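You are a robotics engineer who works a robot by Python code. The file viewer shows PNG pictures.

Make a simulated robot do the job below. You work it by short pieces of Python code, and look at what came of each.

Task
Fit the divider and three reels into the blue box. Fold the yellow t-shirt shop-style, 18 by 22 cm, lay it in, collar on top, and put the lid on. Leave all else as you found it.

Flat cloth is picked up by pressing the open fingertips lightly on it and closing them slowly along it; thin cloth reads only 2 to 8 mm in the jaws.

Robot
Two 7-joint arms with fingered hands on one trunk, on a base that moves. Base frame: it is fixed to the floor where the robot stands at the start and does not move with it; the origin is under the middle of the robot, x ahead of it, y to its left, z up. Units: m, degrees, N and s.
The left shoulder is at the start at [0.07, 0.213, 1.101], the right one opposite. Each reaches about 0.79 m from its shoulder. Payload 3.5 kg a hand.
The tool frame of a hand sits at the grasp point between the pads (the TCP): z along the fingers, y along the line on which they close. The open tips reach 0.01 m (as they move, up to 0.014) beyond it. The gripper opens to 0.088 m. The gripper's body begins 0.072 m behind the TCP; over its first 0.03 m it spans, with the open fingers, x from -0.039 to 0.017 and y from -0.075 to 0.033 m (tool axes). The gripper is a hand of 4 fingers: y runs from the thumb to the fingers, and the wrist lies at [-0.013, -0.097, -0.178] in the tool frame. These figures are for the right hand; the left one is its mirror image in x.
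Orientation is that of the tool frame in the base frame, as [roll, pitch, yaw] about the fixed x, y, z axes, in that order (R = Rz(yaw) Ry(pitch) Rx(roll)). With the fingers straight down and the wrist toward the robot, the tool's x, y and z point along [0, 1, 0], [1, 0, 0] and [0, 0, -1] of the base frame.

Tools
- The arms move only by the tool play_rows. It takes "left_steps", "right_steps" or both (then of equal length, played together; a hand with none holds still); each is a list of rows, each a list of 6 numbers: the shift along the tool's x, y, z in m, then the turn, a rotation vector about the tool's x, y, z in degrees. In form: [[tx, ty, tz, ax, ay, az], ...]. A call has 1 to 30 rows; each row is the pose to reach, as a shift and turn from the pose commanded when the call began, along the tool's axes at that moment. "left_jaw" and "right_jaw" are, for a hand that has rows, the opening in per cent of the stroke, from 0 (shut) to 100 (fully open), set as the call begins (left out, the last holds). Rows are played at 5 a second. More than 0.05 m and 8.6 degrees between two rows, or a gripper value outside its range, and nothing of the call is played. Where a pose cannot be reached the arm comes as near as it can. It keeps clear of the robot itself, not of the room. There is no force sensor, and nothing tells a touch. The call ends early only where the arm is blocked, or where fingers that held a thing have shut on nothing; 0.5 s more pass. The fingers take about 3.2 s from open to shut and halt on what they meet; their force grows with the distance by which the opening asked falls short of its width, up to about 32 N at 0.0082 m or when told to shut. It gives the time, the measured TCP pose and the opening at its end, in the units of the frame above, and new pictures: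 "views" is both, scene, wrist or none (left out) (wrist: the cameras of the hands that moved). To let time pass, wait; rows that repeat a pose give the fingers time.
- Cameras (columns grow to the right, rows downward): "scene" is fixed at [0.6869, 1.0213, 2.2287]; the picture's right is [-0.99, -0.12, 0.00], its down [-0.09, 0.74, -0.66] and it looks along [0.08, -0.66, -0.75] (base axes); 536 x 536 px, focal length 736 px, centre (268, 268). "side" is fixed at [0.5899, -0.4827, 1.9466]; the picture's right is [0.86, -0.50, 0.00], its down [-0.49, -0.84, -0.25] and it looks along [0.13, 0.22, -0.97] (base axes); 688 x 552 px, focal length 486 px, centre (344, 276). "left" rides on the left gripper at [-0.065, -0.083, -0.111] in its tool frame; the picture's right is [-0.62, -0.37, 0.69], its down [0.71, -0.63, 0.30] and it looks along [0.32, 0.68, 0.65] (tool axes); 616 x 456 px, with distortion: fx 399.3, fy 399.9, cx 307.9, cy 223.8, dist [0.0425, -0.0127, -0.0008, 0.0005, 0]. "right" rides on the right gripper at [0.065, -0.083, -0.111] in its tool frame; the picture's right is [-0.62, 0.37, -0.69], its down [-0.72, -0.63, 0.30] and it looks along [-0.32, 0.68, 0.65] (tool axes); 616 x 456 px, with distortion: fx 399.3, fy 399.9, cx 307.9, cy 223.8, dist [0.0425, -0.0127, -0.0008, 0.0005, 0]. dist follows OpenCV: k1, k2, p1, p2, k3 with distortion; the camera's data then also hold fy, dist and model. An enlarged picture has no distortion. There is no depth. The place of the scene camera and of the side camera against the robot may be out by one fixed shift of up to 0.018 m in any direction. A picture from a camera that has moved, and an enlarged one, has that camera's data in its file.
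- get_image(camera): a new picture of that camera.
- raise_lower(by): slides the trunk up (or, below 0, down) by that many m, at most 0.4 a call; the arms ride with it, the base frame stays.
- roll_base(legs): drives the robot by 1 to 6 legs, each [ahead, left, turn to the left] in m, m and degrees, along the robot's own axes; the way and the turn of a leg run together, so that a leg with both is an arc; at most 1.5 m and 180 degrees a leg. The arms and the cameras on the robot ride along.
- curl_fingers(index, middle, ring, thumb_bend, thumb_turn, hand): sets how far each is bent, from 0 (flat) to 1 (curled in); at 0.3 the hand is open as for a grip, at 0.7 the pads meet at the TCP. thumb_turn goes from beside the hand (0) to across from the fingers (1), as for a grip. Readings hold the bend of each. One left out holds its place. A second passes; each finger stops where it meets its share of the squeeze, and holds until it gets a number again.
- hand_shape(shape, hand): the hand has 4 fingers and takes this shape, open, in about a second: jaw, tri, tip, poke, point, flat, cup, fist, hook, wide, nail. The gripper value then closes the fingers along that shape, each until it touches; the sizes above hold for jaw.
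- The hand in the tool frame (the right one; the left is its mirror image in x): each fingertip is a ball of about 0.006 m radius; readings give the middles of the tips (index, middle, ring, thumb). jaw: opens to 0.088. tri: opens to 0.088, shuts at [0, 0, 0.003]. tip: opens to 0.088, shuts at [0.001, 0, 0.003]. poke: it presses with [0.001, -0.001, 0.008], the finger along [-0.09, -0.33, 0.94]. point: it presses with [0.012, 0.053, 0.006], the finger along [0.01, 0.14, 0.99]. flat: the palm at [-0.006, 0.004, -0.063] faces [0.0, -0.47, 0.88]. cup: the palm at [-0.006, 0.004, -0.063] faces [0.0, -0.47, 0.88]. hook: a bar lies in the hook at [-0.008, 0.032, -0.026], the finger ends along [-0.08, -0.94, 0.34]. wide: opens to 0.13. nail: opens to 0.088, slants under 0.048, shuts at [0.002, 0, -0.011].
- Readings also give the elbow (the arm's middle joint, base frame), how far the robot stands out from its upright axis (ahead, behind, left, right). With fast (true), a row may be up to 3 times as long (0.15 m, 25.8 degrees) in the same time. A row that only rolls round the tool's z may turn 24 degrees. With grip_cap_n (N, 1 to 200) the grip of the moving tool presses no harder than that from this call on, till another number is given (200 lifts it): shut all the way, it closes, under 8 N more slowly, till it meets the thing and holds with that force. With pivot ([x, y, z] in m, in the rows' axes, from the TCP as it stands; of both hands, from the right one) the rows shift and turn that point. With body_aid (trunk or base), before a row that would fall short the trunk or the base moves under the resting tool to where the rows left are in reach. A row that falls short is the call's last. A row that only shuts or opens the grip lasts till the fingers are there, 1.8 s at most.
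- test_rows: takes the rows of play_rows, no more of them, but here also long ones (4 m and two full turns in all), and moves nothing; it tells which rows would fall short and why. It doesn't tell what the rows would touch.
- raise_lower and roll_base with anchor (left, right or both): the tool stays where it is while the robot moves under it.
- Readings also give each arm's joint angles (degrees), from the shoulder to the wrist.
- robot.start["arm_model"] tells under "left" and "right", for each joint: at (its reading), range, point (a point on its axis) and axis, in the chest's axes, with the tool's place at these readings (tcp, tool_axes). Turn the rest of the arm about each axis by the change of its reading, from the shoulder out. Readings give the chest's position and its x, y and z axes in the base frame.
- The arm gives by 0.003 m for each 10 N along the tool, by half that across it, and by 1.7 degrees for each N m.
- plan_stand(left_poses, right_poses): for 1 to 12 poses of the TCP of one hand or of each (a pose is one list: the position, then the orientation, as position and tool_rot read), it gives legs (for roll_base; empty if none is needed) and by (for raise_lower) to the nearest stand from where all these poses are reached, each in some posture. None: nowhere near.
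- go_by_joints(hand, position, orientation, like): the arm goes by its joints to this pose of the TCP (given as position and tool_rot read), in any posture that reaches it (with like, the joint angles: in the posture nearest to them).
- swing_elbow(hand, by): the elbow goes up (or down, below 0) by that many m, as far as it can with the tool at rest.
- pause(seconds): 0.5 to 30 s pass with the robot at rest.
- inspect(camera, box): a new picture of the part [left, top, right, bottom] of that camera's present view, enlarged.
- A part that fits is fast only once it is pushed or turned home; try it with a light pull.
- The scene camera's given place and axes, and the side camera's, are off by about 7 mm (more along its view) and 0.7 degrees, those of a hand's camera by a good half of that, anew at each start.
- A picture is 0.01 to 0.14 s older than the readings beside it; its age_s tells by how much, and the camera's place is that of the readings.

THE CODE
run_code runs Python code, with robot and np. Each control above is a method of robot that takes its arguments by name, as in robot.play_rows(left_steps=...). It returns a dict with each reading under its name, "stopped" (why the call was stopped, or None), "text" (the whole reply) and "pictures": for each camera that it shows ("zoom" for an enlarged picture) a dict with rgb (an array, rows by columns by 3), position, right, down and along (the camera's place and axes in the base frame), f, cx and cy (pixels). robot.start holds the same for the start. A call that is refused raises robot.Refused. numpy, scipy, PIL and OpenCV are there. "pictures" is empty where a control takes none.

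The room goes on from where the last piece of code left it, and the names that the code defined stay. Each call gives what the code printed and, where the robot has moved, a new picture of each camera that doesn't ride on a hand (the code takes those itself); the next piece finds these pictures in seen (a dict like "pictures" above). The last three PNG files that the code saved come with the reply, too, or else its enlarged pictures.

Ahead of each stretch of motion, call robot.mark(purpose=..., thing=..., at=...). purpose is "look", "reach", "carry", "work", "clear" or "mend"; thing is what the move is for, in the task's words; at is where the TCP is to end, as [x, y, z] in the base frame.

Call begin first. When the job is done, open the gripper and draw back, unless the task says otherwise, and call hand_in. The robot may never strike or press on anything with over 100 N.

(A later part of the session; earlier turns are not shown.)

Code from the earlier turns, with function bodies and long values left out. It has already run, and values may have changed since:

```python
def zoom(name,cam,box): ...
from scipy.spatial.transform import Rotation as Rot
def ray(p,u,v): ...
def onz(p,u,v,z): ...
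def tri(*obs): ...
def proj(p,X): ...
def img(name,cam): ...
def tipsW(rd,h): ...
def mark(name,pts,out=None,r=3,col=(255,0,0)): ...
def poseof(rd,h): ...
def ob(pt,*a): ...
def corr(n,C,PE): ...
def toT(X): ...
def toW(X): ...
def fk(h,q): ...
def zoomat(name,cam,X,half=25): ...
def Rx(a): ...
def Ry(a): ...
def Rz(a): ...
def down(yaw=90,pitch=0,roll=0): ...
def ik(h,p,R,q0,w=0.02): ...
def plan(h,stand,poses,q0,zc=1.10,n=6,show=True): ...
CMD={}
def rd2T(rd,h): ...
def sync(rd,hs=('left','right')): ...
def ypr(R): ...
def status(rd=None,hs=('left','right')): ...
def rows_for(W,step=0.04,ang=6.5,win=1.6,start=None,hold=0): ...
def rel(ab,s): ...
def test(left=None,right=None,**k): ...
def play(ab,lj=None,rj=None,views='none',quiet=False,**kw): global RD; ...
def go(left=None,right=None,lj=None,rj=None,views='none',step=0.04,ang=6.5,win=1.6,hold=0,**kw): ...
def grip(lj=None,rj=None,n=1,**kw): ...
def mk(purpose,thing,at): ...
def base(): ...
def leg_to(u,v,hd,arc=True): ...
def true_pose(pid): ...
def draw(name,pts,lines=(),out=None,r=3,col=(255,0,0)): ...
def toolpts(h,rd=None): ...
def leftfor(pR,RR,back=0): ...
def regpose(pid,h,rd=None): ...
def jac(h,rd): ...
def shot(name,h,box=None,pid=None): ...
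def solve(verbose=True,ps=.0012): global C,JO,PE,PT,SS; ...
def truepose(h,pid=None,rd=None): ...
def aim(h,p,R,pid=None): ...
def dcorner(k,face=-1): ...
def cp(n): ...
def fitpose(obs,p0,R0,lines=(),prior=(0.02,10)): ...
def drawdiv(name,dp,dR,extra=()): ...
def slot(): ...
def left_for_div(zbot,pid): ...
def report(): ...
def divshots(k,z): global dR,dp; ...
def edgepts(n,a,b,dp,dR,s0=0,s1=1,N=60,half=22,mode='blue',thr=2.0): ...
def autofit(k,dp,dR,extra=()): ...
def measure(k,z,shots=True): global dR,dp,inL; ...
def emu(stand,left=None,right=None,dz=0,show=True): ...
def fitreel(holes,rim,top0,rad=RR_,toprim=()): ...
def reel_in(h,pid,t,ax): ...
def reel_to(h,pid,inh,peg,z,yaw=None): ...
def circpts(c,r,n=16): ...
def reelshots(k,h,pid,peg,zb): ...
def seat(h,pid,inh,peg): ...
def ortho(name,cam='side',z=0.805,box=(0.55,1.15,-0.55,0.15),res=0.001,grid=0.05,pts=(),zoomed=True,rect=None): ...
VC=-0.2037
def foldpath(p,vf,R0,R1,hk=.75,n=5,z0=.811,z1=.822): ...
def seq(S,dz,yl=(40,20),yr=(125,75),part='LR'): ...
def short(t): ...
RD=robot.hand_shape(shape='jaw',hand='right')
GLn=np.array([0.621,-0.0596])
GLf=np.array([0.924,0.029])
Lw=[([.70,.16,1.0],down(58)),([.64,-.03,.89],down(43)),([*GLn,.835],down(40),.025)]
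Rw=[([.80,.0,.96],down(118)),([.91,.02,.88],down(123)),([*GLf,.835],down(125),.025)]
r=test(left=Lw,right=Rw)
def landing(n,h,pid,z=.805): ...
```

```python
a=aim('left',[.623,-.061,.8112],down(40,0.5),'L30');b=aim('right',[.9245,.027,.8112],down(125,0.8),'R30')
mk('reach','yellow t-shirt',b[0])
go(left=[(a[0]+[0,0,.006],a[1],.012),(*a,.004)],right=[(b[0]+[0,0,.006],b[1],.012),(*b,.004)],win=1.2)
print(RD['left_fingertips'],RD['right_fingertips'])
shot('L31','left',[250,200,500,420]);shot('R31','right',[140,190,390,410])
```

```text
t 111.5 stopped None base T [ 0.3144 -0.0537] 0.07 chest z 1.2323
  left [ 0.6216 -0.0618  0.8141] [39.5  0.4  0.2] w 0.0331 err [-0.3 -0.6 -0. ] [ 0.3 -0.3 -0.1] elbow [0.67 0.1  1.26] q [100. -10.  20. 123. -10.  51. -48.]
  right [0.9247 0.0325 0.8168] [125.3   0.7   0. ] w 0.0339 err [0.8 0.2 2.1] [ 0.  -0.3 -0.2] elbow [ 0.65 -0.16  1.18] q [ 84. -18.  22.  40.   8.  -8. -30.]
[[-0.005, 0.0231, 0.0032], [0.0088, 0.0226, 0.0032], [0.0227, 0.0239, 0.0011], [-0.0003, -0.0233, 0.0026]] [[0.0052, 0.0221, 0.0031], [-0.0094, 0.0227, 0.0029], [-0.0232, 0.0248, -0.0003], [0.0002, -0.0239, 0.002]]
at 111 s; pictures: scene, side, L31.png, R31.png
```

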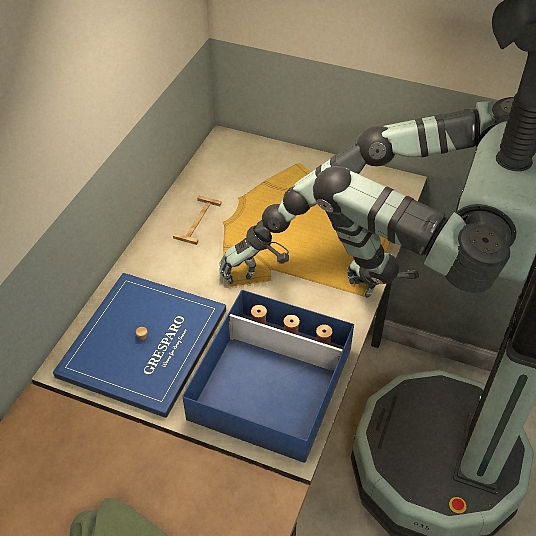

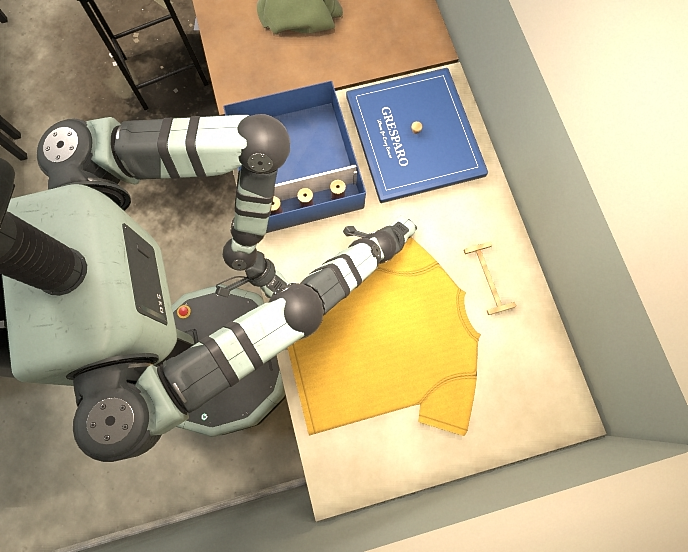

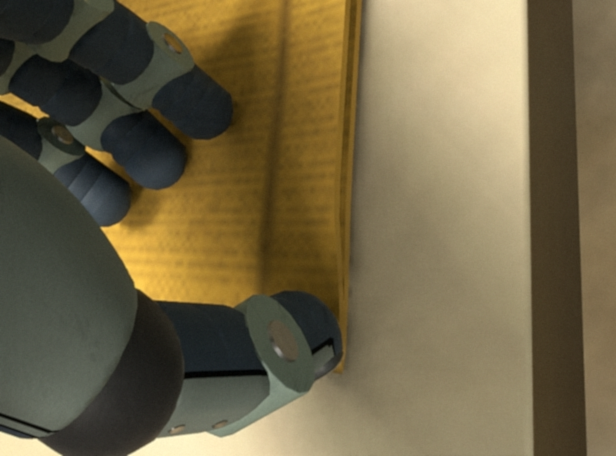

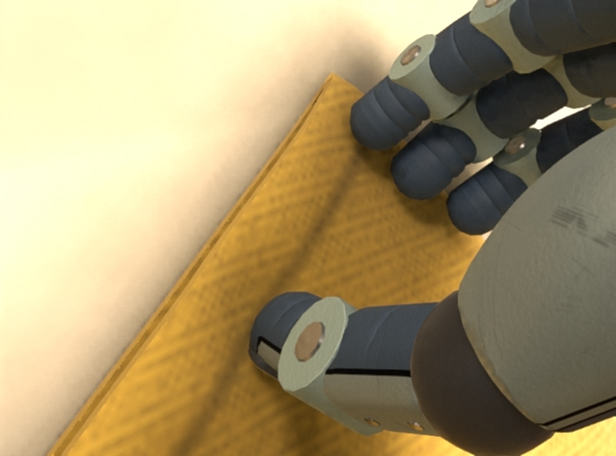

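```python
pl,Rl=CMD['left'];pr,Rr=CMD['right']
def lin(p,R,d,n,hold=0,d0=(0,0,0)): return [(p+np.array(d0)+np.array(d)*min(1,(i+1)/n),R) for i in range(n+hold)]
mk('work','yellow t-shirt',pr)
play({'left':lin(pl,Rl,down(40)@[0,.012,0],6,3,(0,0,-.0005)),'right':lin(pr,Rr,down(125)@[0,-.006,0],6,3,(0,0,.001))},lj=0,rj=0,grip_cap_n=20)
print(RD['left_fingertips'],RD['right_fingertips'])
shot('L32','left',[220,170,500,420]);shot('R32','right',[130,170,410,420])
zoomat('c32','scene',toW([.77,-.02,.85]),90)
```

```text
clock: 112.4
left_position: [0.5877, -0.2198, 0.8147]
left_tool_rot: [179.6, 0.3, 24.8]
left_gripper_width: 0.01
left_shape: jaw
left_bend: [0.65, 0.65, 0.67, 0.65, 1.0]
left_fingertips: [[-0.005, 0.0114, 0.0039], [0.0097, 0.0109, 0.0027], [0.0228, 0.0099, 0.0002], [0.0002, -0.0131, 0.0031]]
left_joint angles: [100.7, -10.2, 20.4, 122.4, -9.0, 50.2, -46.9]
left_elbow: [0.672, -0.075, 1.2591]
right_position: [0.9052, -0.2047, 0.818]
right_tool_rot: [179.0, 0.5, 110.2]
right_gripper_width: 0.0112
right_shape: jaw
right_bend: [0.66, 0.66, 0.65, 0.62, 1.0]
right_fingertips: [[0.005, 0.0095, 0.0039], [-0.0087, 0.0095, 0.0036], [-0.0232, 0.0117, 0.0001], [0.0005, -0.0148, 0.0024]]
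right_joint angles: [84.2, -18.5, 21.7, 40.7, 8.1, -6.8, -30.0]
right_elbow: [0.591, -0.323, 1.178]
left joints allow a turn about the tool's z of: [80.0, -10.0]
right joints allow a turn about the tool's z of: [30.0, -20.0]
trunk travel left (down, up): [-0.795, 0.045]
robot x, y, heading: [0.2905, -0.1316, -14.6]
stands out: [0.67, 0.26, 0.28, 0.28]
chest position: [0.2919, -0.1319, 1.2321]
chest axes: [[0.9679, -0.2513, -0.0037], [0.2513, 0.9679, -0.0004], [0.0037, -0.0005, 1.0]]
stopped in row 3 (right hand): the arm was blocked; the commanded pose is now the measured one
t 112.4 stopped stopped in row 3 (right hand): the arm was blocked; the commanded pose is now the measured one base T [ 0.3144 -0.0537] 0.07 chest z 1.2321
  left [ 0.6242 -0.0638  0.8147] [39.5  0.4  0.3] w 0.01 err [-5.4  6.6  1.1] [ 0.3 -0.2 -0.1] elbow [0.67 0.1  1.26] q [101. -10.  20. 122.  -9.  50. -47.]
  right [0.9275 0.0312 0.818 ] [124.9   1.    0.5] w 0.0112 err [8.6 2.3 2.3] [-0.2 -0.8 -0.6] elbow [ 0.65 -0.16  1.18] q [ 84. -18.  22.  41.   8.  -7. -30.]
Traceback (most recent call last):
  File "code69", line 5, in <module>
    play({'left':lin(pl,Rl,down(40)@[0,.012,0],6,3,(0,0,-.0005)),'right':lin(pr,Rr,down(125)@[0,-.006,0],6,3,(0,0,.001))},lj=0,rj=0,grip_cap_n=20)
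    ~~~~^^^^^^^^^^^^^^^^^^^^^^^^^^^^^^^^^^^^^^^^^^^^^^^^^^^^^^^^^^^^^^^^^^^^^^^^^^^^^^^^^^^^^^^^^^^^^^^^^^^^^^^^^^^^^^^^^^^^^^^^^^^^^^^^^^^^^^^^^^
  File "code15", line 56, in play
    print(RD['text']);status(RD,list(ab));sync(RD,list(ab));raise RuntimeError('stopped')
                                                            ^^^^^^^^^^^^^^^^^^^^^^^^^^^^^
RuntimeError: stopped
at 113 s; pictures: scene, side
```

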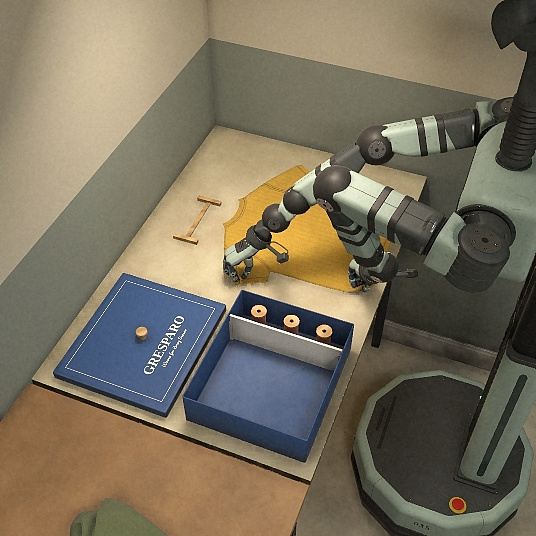

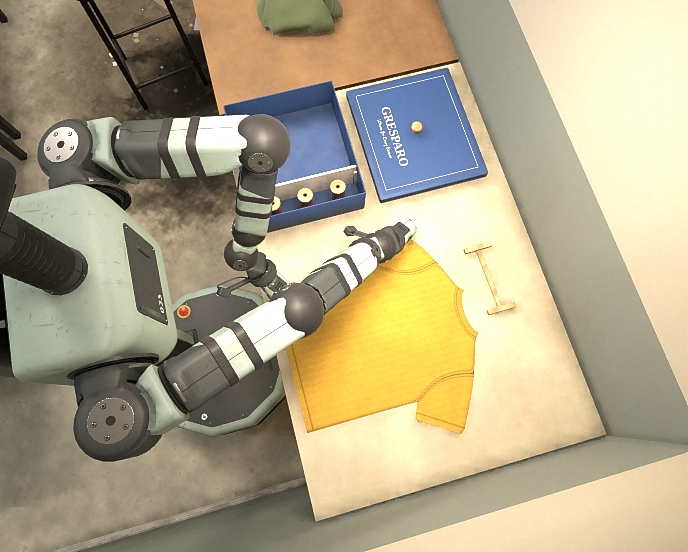

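```python
shot('L32','left',[220,170,500,420]);shot('R32','right',[130,170,410,420])
zoomat('c32','scene',toW([.77,-.02,.85]),90)
```

```text
at 114 s; pictures: L32.png, R32.png, c32.png
```

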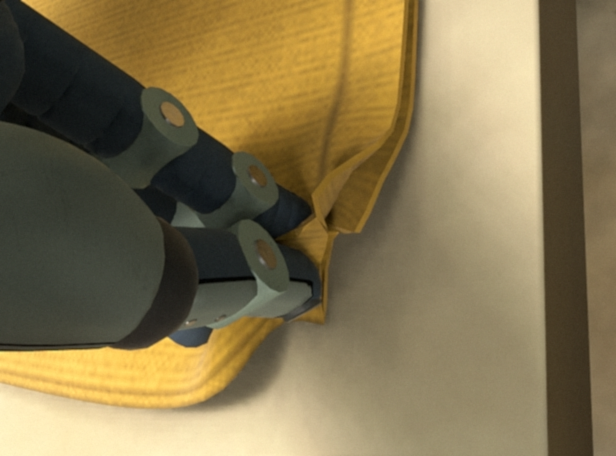

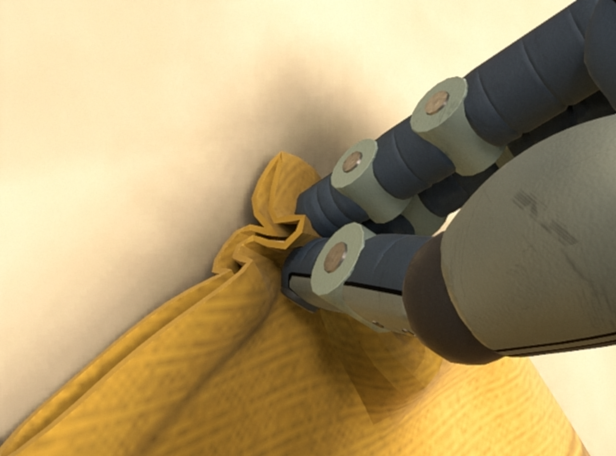

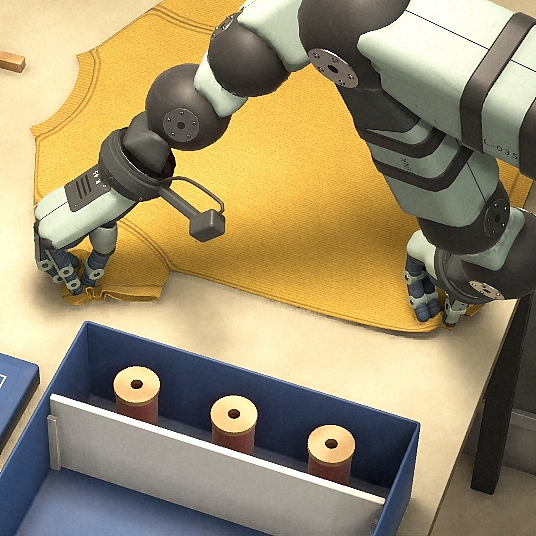

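```python
ortho('o2',box=(0.55,1.10,-0.5,0.1),res=.0008)
ortho('o2c',cam='scene',box=(0.55,1.10,-0.5,0.1),res=.0008)
for h,pid in(('left','L30'),('right','R30')): print(h,truepose(h,pid)[0])
```

```text
left [ 0.6257 -0.0623  0.8126]
right [0.9281 0.0261 0.815 ]
at 114 s; pictures: o2.png, o2c.png
```

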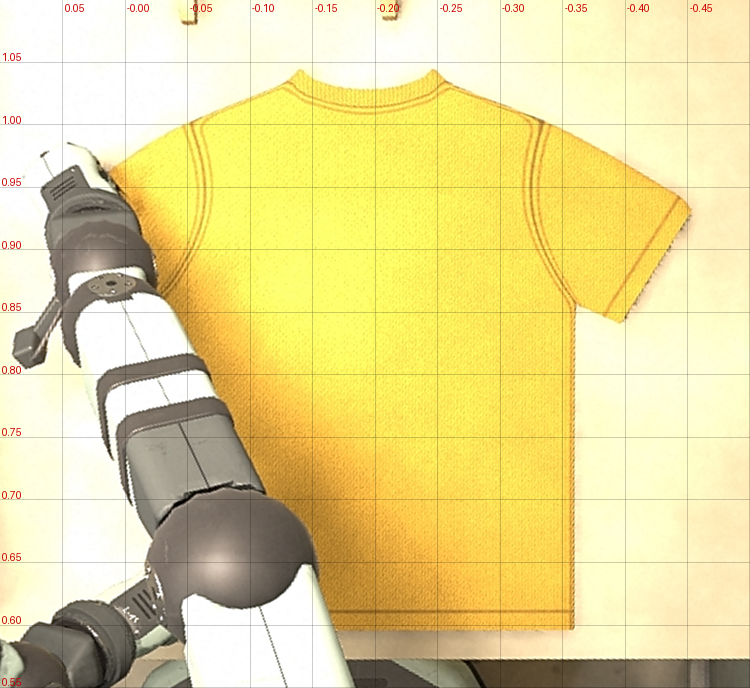

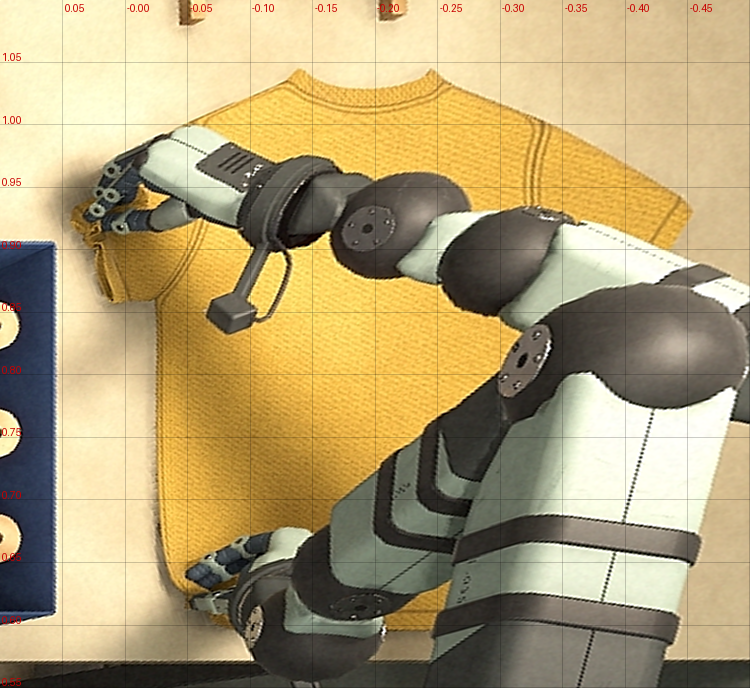

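```python
VC=-0.193
def arc(h,pid,end,height,ang,n=10,axis=(1,0,0),yaw=0):
    "half ellipse from the present pose to the true position end, the hand rolling by ang about axis"
    p0,R0=CMD[h];p1=aim(h,end,R0,pid)[0];out=[]
    for s in np.linspace(0,1,n+1)[1:]:
        k=(1-np.cos(np.pi*s))/2
        p=p0+(p1-p0)*k+[0,0,height*np.sin(np.pi*s)]
        out.append((p,Rot.from_rotvec(np.array(axis)*np.radians(ang*s)).as_matrix()@Rz(yaw*s)@R0))
    return out
for al,ar in((50,45),(40,40),(30,35)):
    Lw=arc('left','L30',[.623,-.128,.826],.022,al);Rw=arc('right','R30',[.917,-.222,.828],.078,ar)
    r=test(left=Lw,right=Rw,step=.018)
```

```text
20 rows; left hand would fall short: row 14, 15, 16, 17, 18, 19, 20 (row 14: the arm would meet the robot's body; short by 0.004 m and 2.0 degrees; no clear posture reaches the last pose from here; it does with the base -0.071 m ahead and -0.071 to the left; it does with the tool turned by [-4.0, -9.0, -11.0] degrees about the base axes; with body_aid the robot looks for a place from which the rows are in reach)
left fingertips at the last pose, as now bent (base frame): [[0.566, -0.282, 0.822], [0.58, -0.279, 0.828], [0.588, -0.276, 0.838], [0.566, -0.274, 0.829]]
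right fingertips at the last pose, as now bent (base frame): [[0.831, -0.436, 0.832], [0.837, -0.445, 0.824], [0.84, -0.458, 0.816], [0.824, -0.442, 0.824]]
20 rows; left hand would fall short: row 18, 19, 20 (row 18: joint 2 at its end (1 is at the shoulder); short by 0.004 m and 3.0 degrees; another posture of the arm reaches the last pose; with body_aid the robot looks for a place from which the rows are in reach)
left fingertips at the last pose, as now bent (base frame): [[0.565, -0.283, 0.822], [0.58, -0.279, 0.827], [0.588, -0.274, 0.836], [0.567, -0.274, 0.828]]
right fingertips at the last pose, as now bent (base frame): [[0.831, -0.436, 0.832], [0.837, -0.445, 0.824], [0.84, -0.459, 0.818], [0.824, -0.443, 0.825]]
20 rows; every row is in reach
left fingertips at the last pose, as now bent (base frame): [[0.565, -0.284, 0.822], [0.58, -0.279, 0.826], [0.588, -0.273, 0.834], [0.567, -0.274, 0.827]]
right fingertips at the last pose, as now bent (base frame): [[0.831, -0.436, 0.831], [0.837, -0.446, 0.825], [0.839, -0.46, 0.819], [0.824, -0.443, 0.825]]
at 114 s; pictures: scene, side
```

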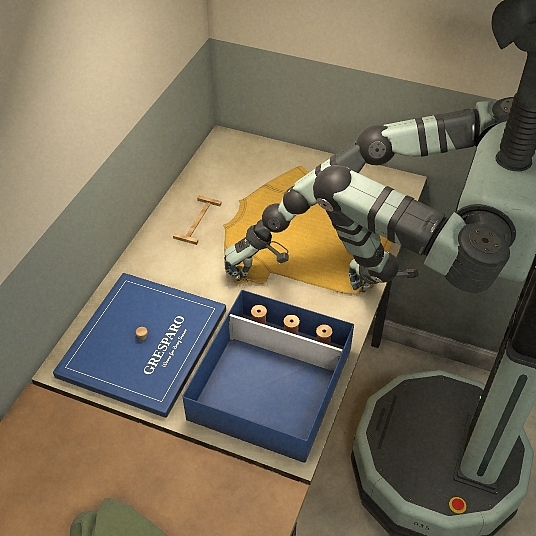

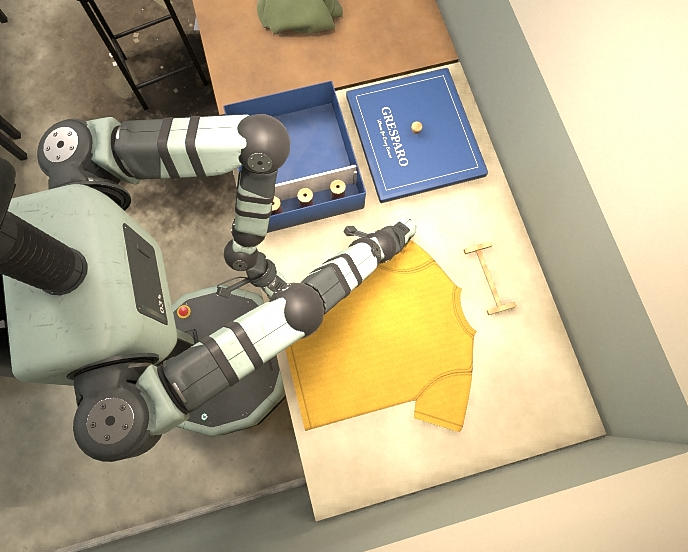

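```python
Lw=arc('left','L30',[.621,-.124,.826],.022,30);Rw=arc('right','R30',[.915,-.218,.828],.078,40)
mk('work','yellow t-shirt',Rw[-1][0])
go(left=Lw[:5],right=Rw[:5],step=.018)
print(RD['left_fingertips'],RD['right_fingertips'])
shot('L33','left');shot('R33','right')
ortho('o3',box=(0.55,1.10,-0.5,0.1),res=.0008)
```

```text
t 117.0 stopped None base T [ 0.3144 -0.0537] 0.07 chest z 1.2325
  left [ 0.6214 -0.0939  0.8429] [ 38.7 -11.3  -9.2] w 0.0 err [-0.4  0.8 -0.5] [ 0.  -0.   0.1] elbow [0.67 0.08 1.25] q [ 98. -11.  51. 118.  50.  38. -21.]
  right [ 0.9202 -0.0906  0.9027] [126.6  13.  -16. ] w 0.0 err [-0.7  0.2  0.2] [ 0.3 -0.1  0. ] elbow [ 0.67 -0.32  1.26] q [101.  12.  22.  76. -20.   1. -38.]
[[-0.0059, 0.0015, 0.0029], [0.0117, 0.0033, 0.004], [0.0232, -0.0012, 0.0009], [0.0013, -0.0067, 0.0038]] [[0.0052, 0.0008, 0.0031], [-0.009, 0.0019, 0.0046], [-0.0229, -0.001, 0.001], [-0.0007, -0.0089, 0.0026]]
at 117 s; pictures: scene, side, L33.png, R33.png, o3.png
```

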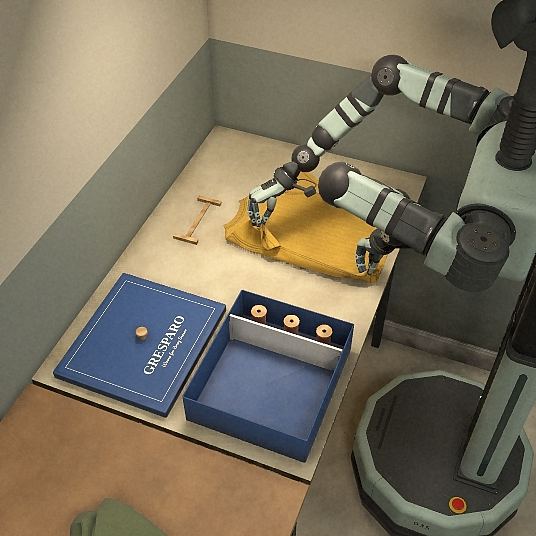

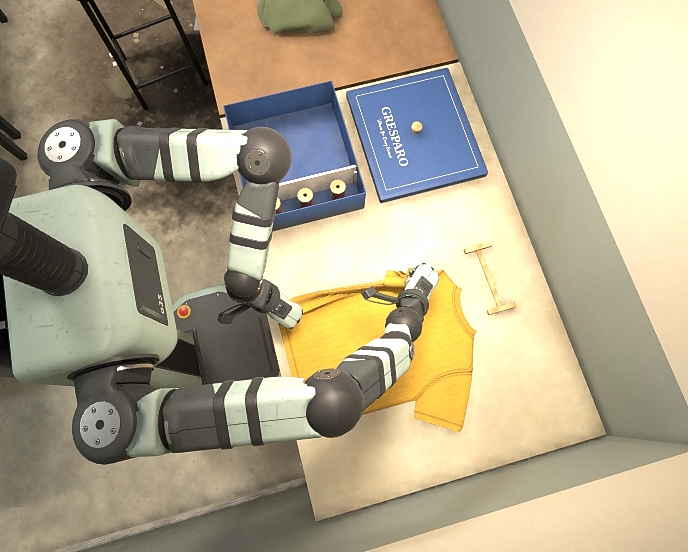

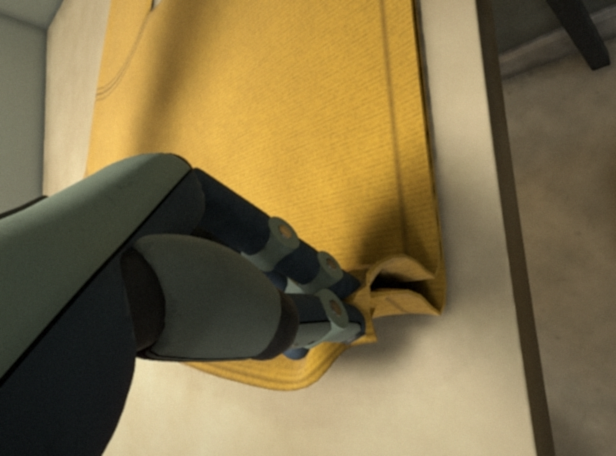

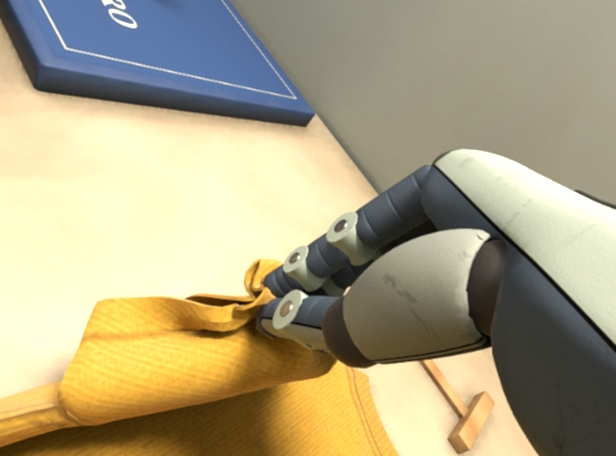

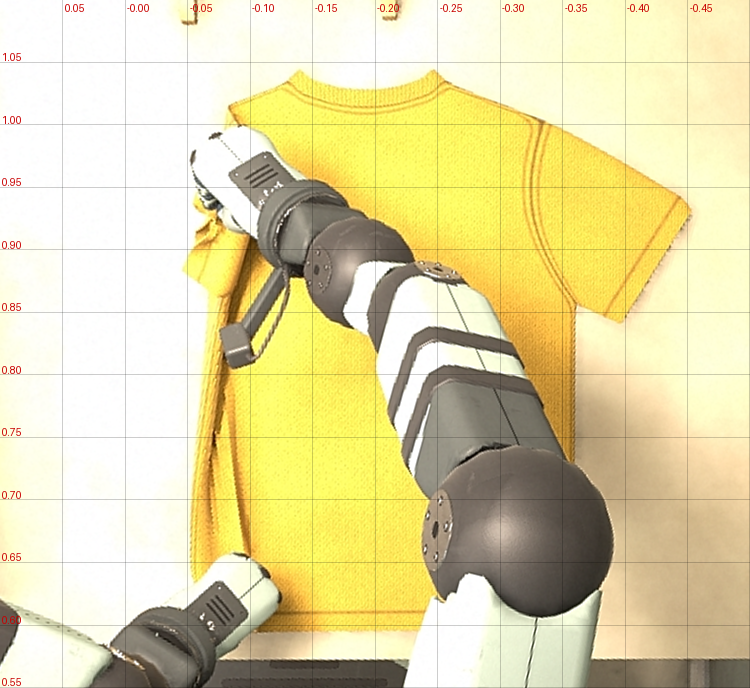

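```python
go(left=Lw[5:],right=Rw[5:],step=.016)
shot('L34','left')
ortho('o4',box=(0.55,1.10,-0.5,0.1),res=.0008,z=.808)
zoomat('c34','scene',toW([.8,-.13,.83]),100)
```

```text
t 120.7 stopped None base T [ 0.3144 -0.0537] 0.07 chest z 1.2314
  left [ 0.6192 -0.1248  0.8275] [ 35.6 -23.9 -18.3] w 0.0 err [-0.3  0.7 -0.6] [0.3 0.1 0. ] elbow [0.64 0.02 1.2 ] q [ 88. -23.  59.  97.  72.  26. -24.]
  right [ 0.9145 -0.214   0.8322] [132.2  26.6 -31.4] w 0.0 err [ 0.1 -1.1  1.2] [ 0.1 -0.1  0.1] elbow [ 0.62 -0.38  1.1 ] q [ 65.  26.  38.  34. -50. -27. -34.]
at 121 s; pictures: scene, side, L34.png, o4.png, c34.png
```

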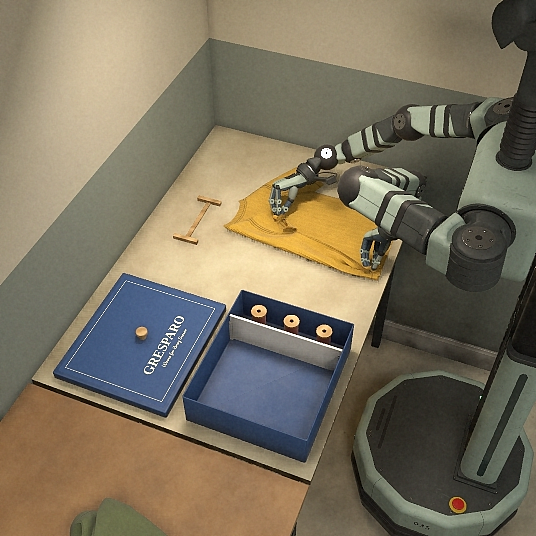

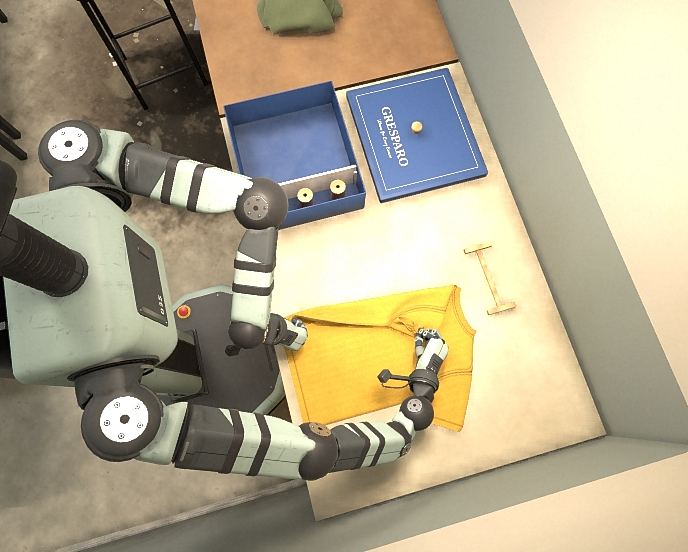

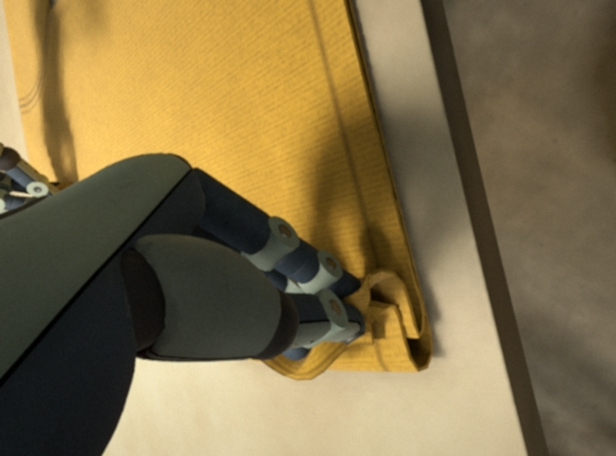

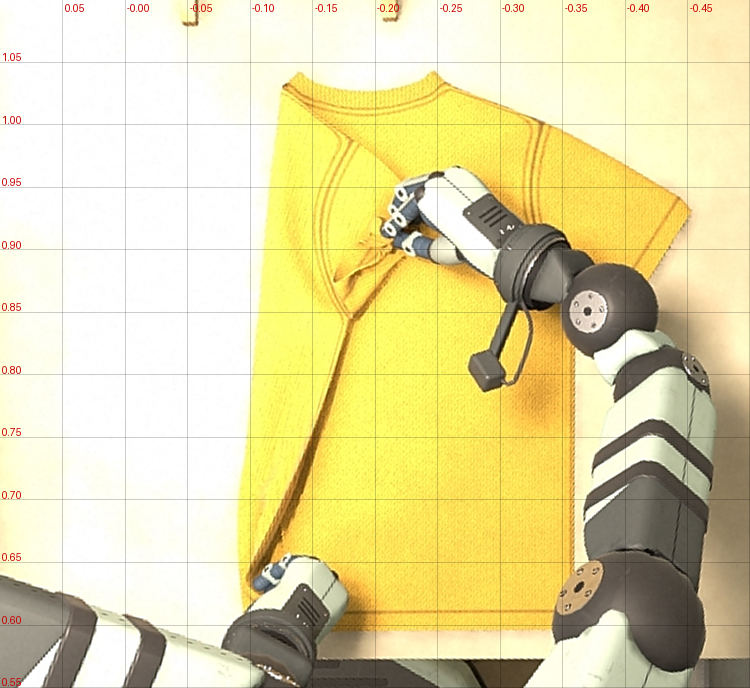

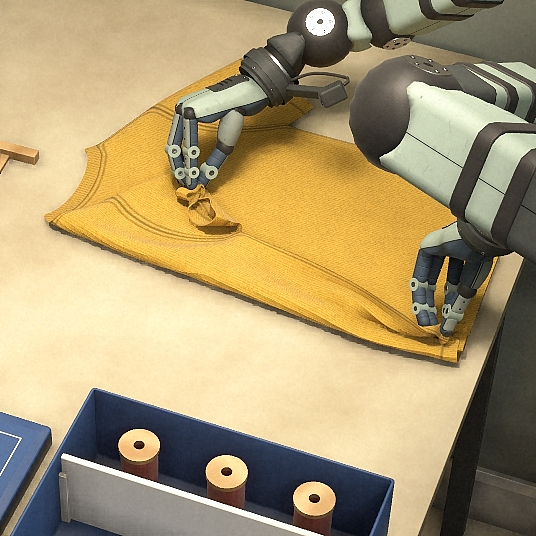

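```python
for al in(-8,-15):
    Lw=arc('left','L30',[.621,-.156,.824],.008,al,n=4);Rw=arc('right','R30',[.936,-.196,.828],.022,0,n=4)
    r=test(left=Lw,right=Rw,step=.012)
    if 'every row' in r['text']: break
if 'every row' in r['text']:
    mk('work','yellow t-shirt',Rw[-1][0])
    go(left=Lw,right=Rw,step=.012)
    shot('L35','left')
    ortho('o5',box=(0.55,1.10,-0.5,0.1),res=.0008,z=.808)
    zoomat('c35','scene',toW([.8,-.13,.83]),100)
```

```text
7 rows; every row is in reach
left fingertips at the last pose, as now bent (base frame): [[0.557, -0.311, 0.819], [0.572, -0.304, 0.823], [0.581, -0.298, 0.83], [0.559, -0.3, 0.824]]
right fingertips at the last pose, as now bent (base frame): [[0.858, -0.415, 0.83], [0.864, -0.425, 0.823], [0.866, -0.438, 0.817], [0.851, -0.421, 0.823]]
t 122.6 stopped None base T [ 0.3144 -0.0537] 0.07 chest z 1.2325
  left [ 0.62   -0.1559  0.8253] [ 37.2 -17.1 -13.7] w 0.0 err [-0.6  0.4 -0.7] [ 0.3 -0.  -0.2] elbow [0.65 0.04 1.19] q [ 83. -20.  63.  97.  69.  33. -29.]
  right [ 0.9366 -0.1898  0.8302] [132.4  26.7 -31.6] w 0.0 err [-0.6 -0.3  0.5] [0.3 0.  0.2] elbow [ 0.62 -0.34  1.07] q [ 59.  19.  53.  19. -42. -39. -38.]
at 123 s; pictures: scene, side, L35.png, o5.png, c35.png
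```

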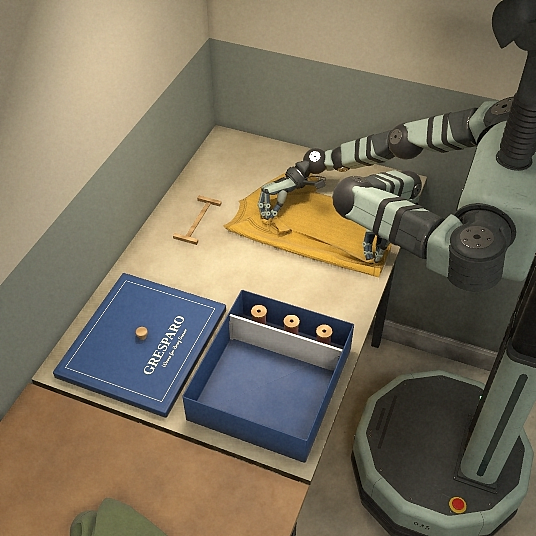

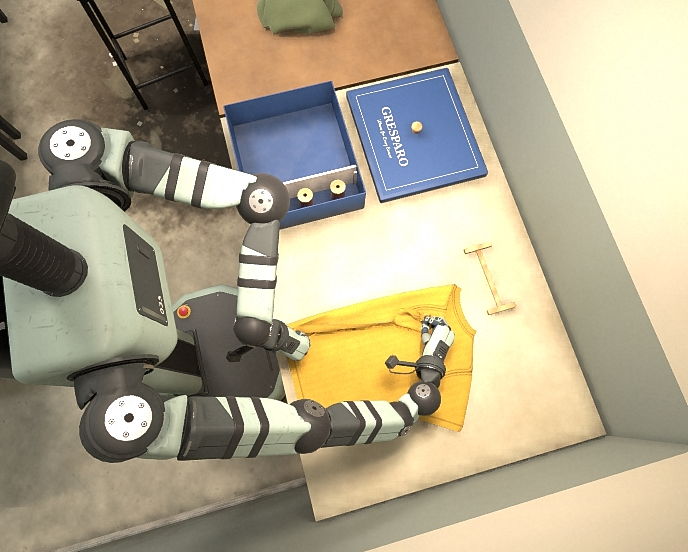

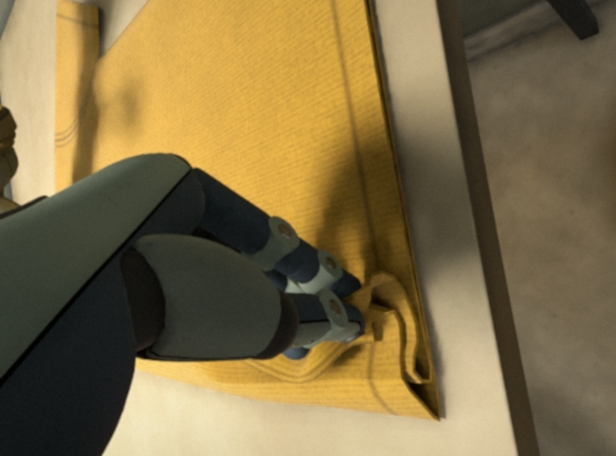

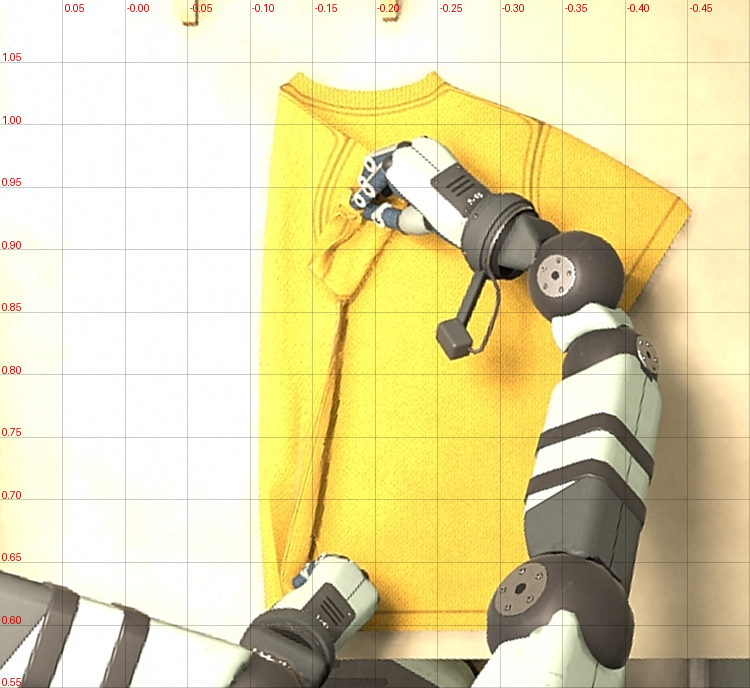

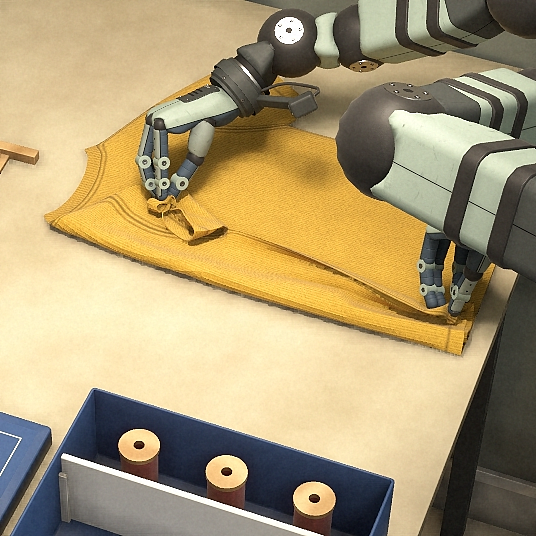

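```python
pl,Rl=CMD['left'];pr,Rr=CMD['right']
Lw=[(pl+[0,.004,.001],Rl,.002),(pl+[.012,-.03,.001],Rx(-10)@Rl,.012),(pl+[.015,-.04,.05],down(30,-5),.02)]
Rw=[(pr+[-.002,0,.005],Rr,.002),(pr+[-.012,-.035,.006],Rx(-10)@Rr,.012),(pr+[-.02,-.09,.06],down(105),.03)]
r=test(left=Lw,right=Rw)
if 'every row' in r['text']:
    mk('clear','yellow t-shirt',Rw[-1][0])
    go(left=Lw,right=Rw,lj=36,rj=36,win=1.3)
    shot('L36','left')
    ortho('o6',box=(0.55,1.10,-0.5,0.1),res=.0008,z=.808)
    zoomat('c36','scene',toW([.8,-.13,.83]),100)
```

```text
13 rows; every row is in reach
left fingertips at the last pose, as now bent (base frame): [[0.56, -0.354, 0.871], [0.576, -0.35, 0.871], [0.587, -0.343, 0.874], [0.564, -0.343, 0.872]]
right fingertips at the last pose, as now bent (base frame): [[0.817, -0.498, 0.887], [0.818, -0.512, 0.885], [0.814, -0.526, 0.888], [0.807, -0.503, 0.886]]
t 127.3 stopped None base T [ 0.3144 -0.0537] 0.07 chest z 1.2326
  left [ 0.6344 -0.1957  0.8753] [30.1 -5.   0. ] w 0.0307 err [-1.1  0.5 -0.7] [0.  0.  0.1] elbow [0.67 0.1  1.22] q [ 89.  -6.  66. 106.  44.  31. -48.]
  right [ 0.9171 -0.2792  0.8887] [105.3   0.   -0.2] w 0.0333 err [-0.1  0.2 -1. ] [0.2 0.1 0.3] elbow [ 0.66 -0.33  1.31] q [112.  14.   4.  85.  -8.   6. -27.]
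at 127 s; pictures: scene, side, L36.png, o6.png, c36.png
```

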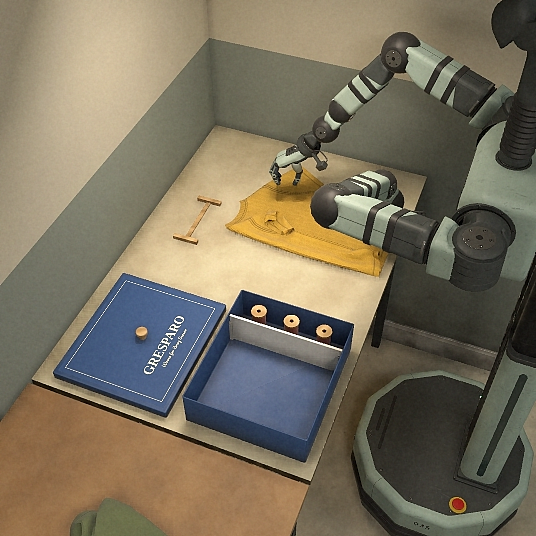

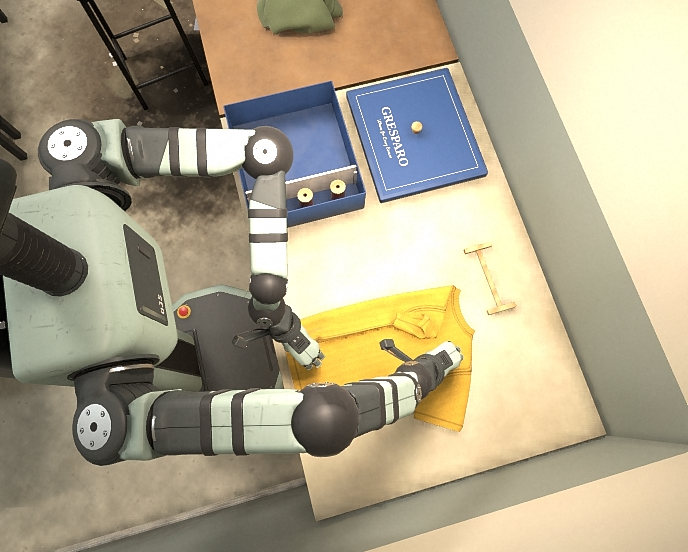

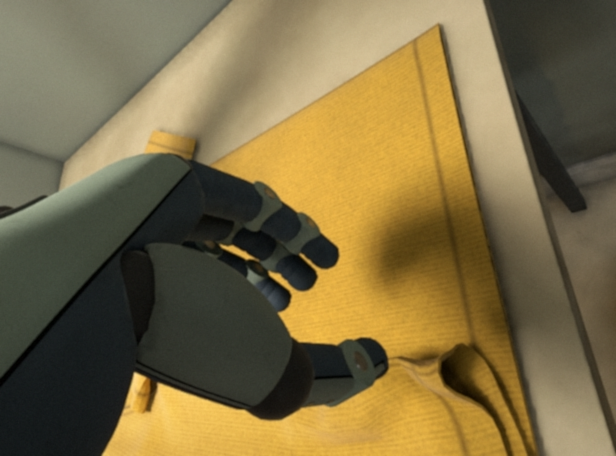

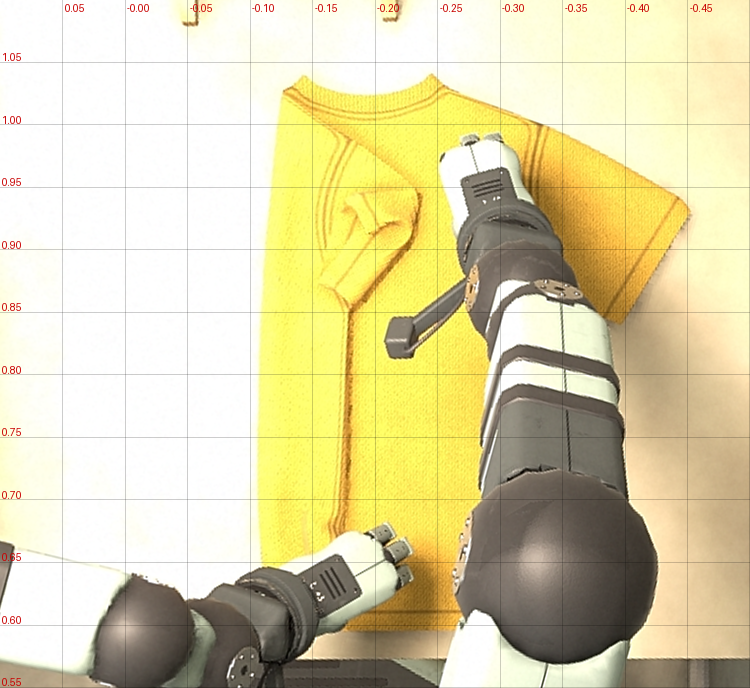

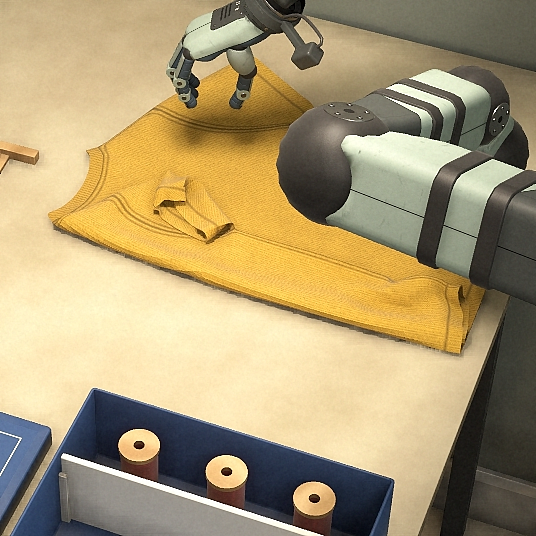

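```python
zoomat('k37s','side',toW([.905,-.19,.815]),40)
zoomat('k37c','scene',toW([.905,-.19,.815]),35)
shot('R37','right')
```

```text
at 127 s; pictures: k37s.png, k37c.png, R37.png
```

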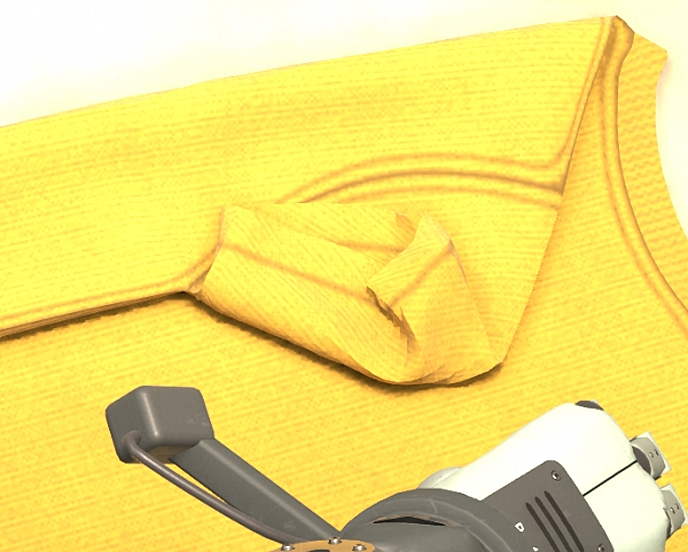

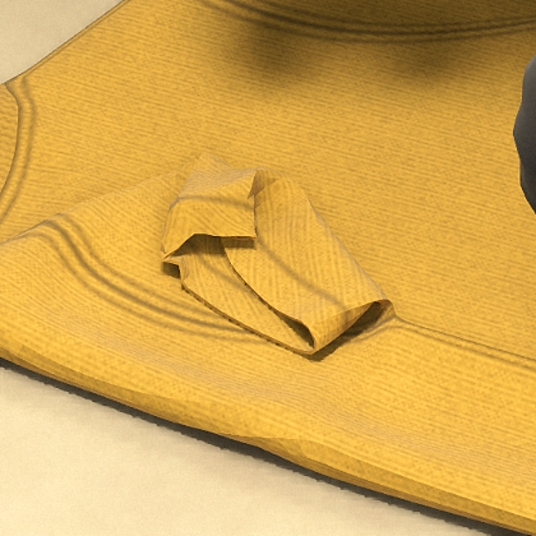

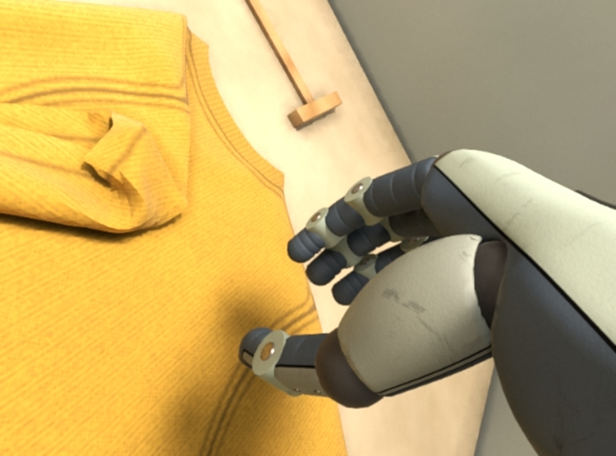

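```python
def T3(*o):
    x,e=tri(*[(cp(n),u,v) for n,u,v in o]);return toT(x).round(4),e
print('pleat tip',T3(('k37s',367,289),('k37c',256,237),('R37',84,160)))
print('cuff outer',T3(('k37s',427,216),('k37c',163,260),('R37',113,115)))
print('cuff inner',T3(('k37s',225,207),('k37c',312,352)))
print('armpit',T3(('k37s',188,291),('k37c',394,316)))
print('shoulder seam',T3(('k37s',561,196),('k37c',52,222),('R37',188,101)))
print('lip fold far',T3(('k37s',502,362),('k37c',203,156),('R37',186,209)))
```

```text
pleat tip (array([ 0.9107, -0.1958,  0.8222]), [0.0013, 0.0006, 0.0014])
cuff outer (array([ 0.9391, -0.1773,  0.8171]), [0.0005, 0.0005, 0.0008])
cuff inner (array([ 0.8733, -0.1558,  0.8144]), [0.0005, 0.0005])
armpit (array([ 0.852 , -0.1808,  0.8169]), [0.0004, 0.0004])
shoulder seam (array([ 0.9849, -0.1813,  0.8178]), [0.0019, 0.0022, 0.0021])
lip fold far (array([ 0.947 , -0.2328,  0.8164]), [0.0012, 0.0013, 0.0003])
at 127 s; pictures: none, as the robot has not moved
```

```python
def arcpts(p0,R0,p1,height,ang,n=5,axis=(1,0,0),yaw=0):
    p0=np.array(p0,float);p1=np.array(p1,float)
    return [(p0+(p1-p0)*(1-np.cos(np.pi*s))/2+[0,0,height*np.sin(np.pi*s)],Rot.from_rotvec(np.array(axis)*np.radians(ang*s)).as_matrix()@Rz(yaw*s)@R0) for s in np.linspace(0,1,n+1)[1:]]
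def seq2(S,yl,yr,al,ar):
    c=toT(RD['chest position']);d=np.array([S[0]-c[0],S[1]-c[1],0])
    gl=[.612,-.337,.811];gr=[.9165,-.428,.811]
    L=[(CMD['left'][0]+d,CMD['left'][1]),(np.add(gl,[0,0,.03]),down(yl)),(gl,down(yl))]+arcpts(gl,down(yl),[.615,-.262,.828],.022,-al)
    R=[(CMD['right'][0]+d,CMD['right'][1]),(np.add(gr,[0,0,.03]),down(yr)),(gr,down(yr))]+arcpts(gr,down(yr),[.94,-.165,.835],.08,-ar,yaw=15)
    return L,R
for S in[(0.33,-0.13,0),(0.33,-0.15,0),(0.35,-0.13,0),(0.31,-0.14,0)]:
    for yl,yr,al,ar in[(15,58,35,35),(15,62,35,25)]:
        print(S,yl,yr,al,ar,short(emu(S,*seq2(S,yl,yr,al,ar),show=False)))
```

```text
(0.33, -0.13, 0) 15 58 35 35 right hand would fall short: row 8 (row 8: the arm would meet the robot's body; short by 0.009 m and 1.0 degrees
(0.33, -0.13, 0) 15 62 35 25 every row is in reach
(0.33, -0.15, 0) 15 58 35 35 right hand would fall short: row 8 (row 8: the arm would meet the robot's body; short by 0.023 m and 3.0 degrees
(0.33, -0.15, 0) 15 62 35 25 every row is in reach
(0.35, -0.13, 0) 15 58 35 35 every row is in reach
(0.35, -0.13, 0) 15 62 35 25 every row is in reach
(0.31, -0.14, 0) 15 58 35 35 right hand would fall short: row 8 (row 8: the arm would meet the robot's body; short by 0.03 m and 5.0 degrees
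(0.31, -0.14, 0) 15 62 35 25 every row is in reach
at 127 s; pictures: scene, side
```

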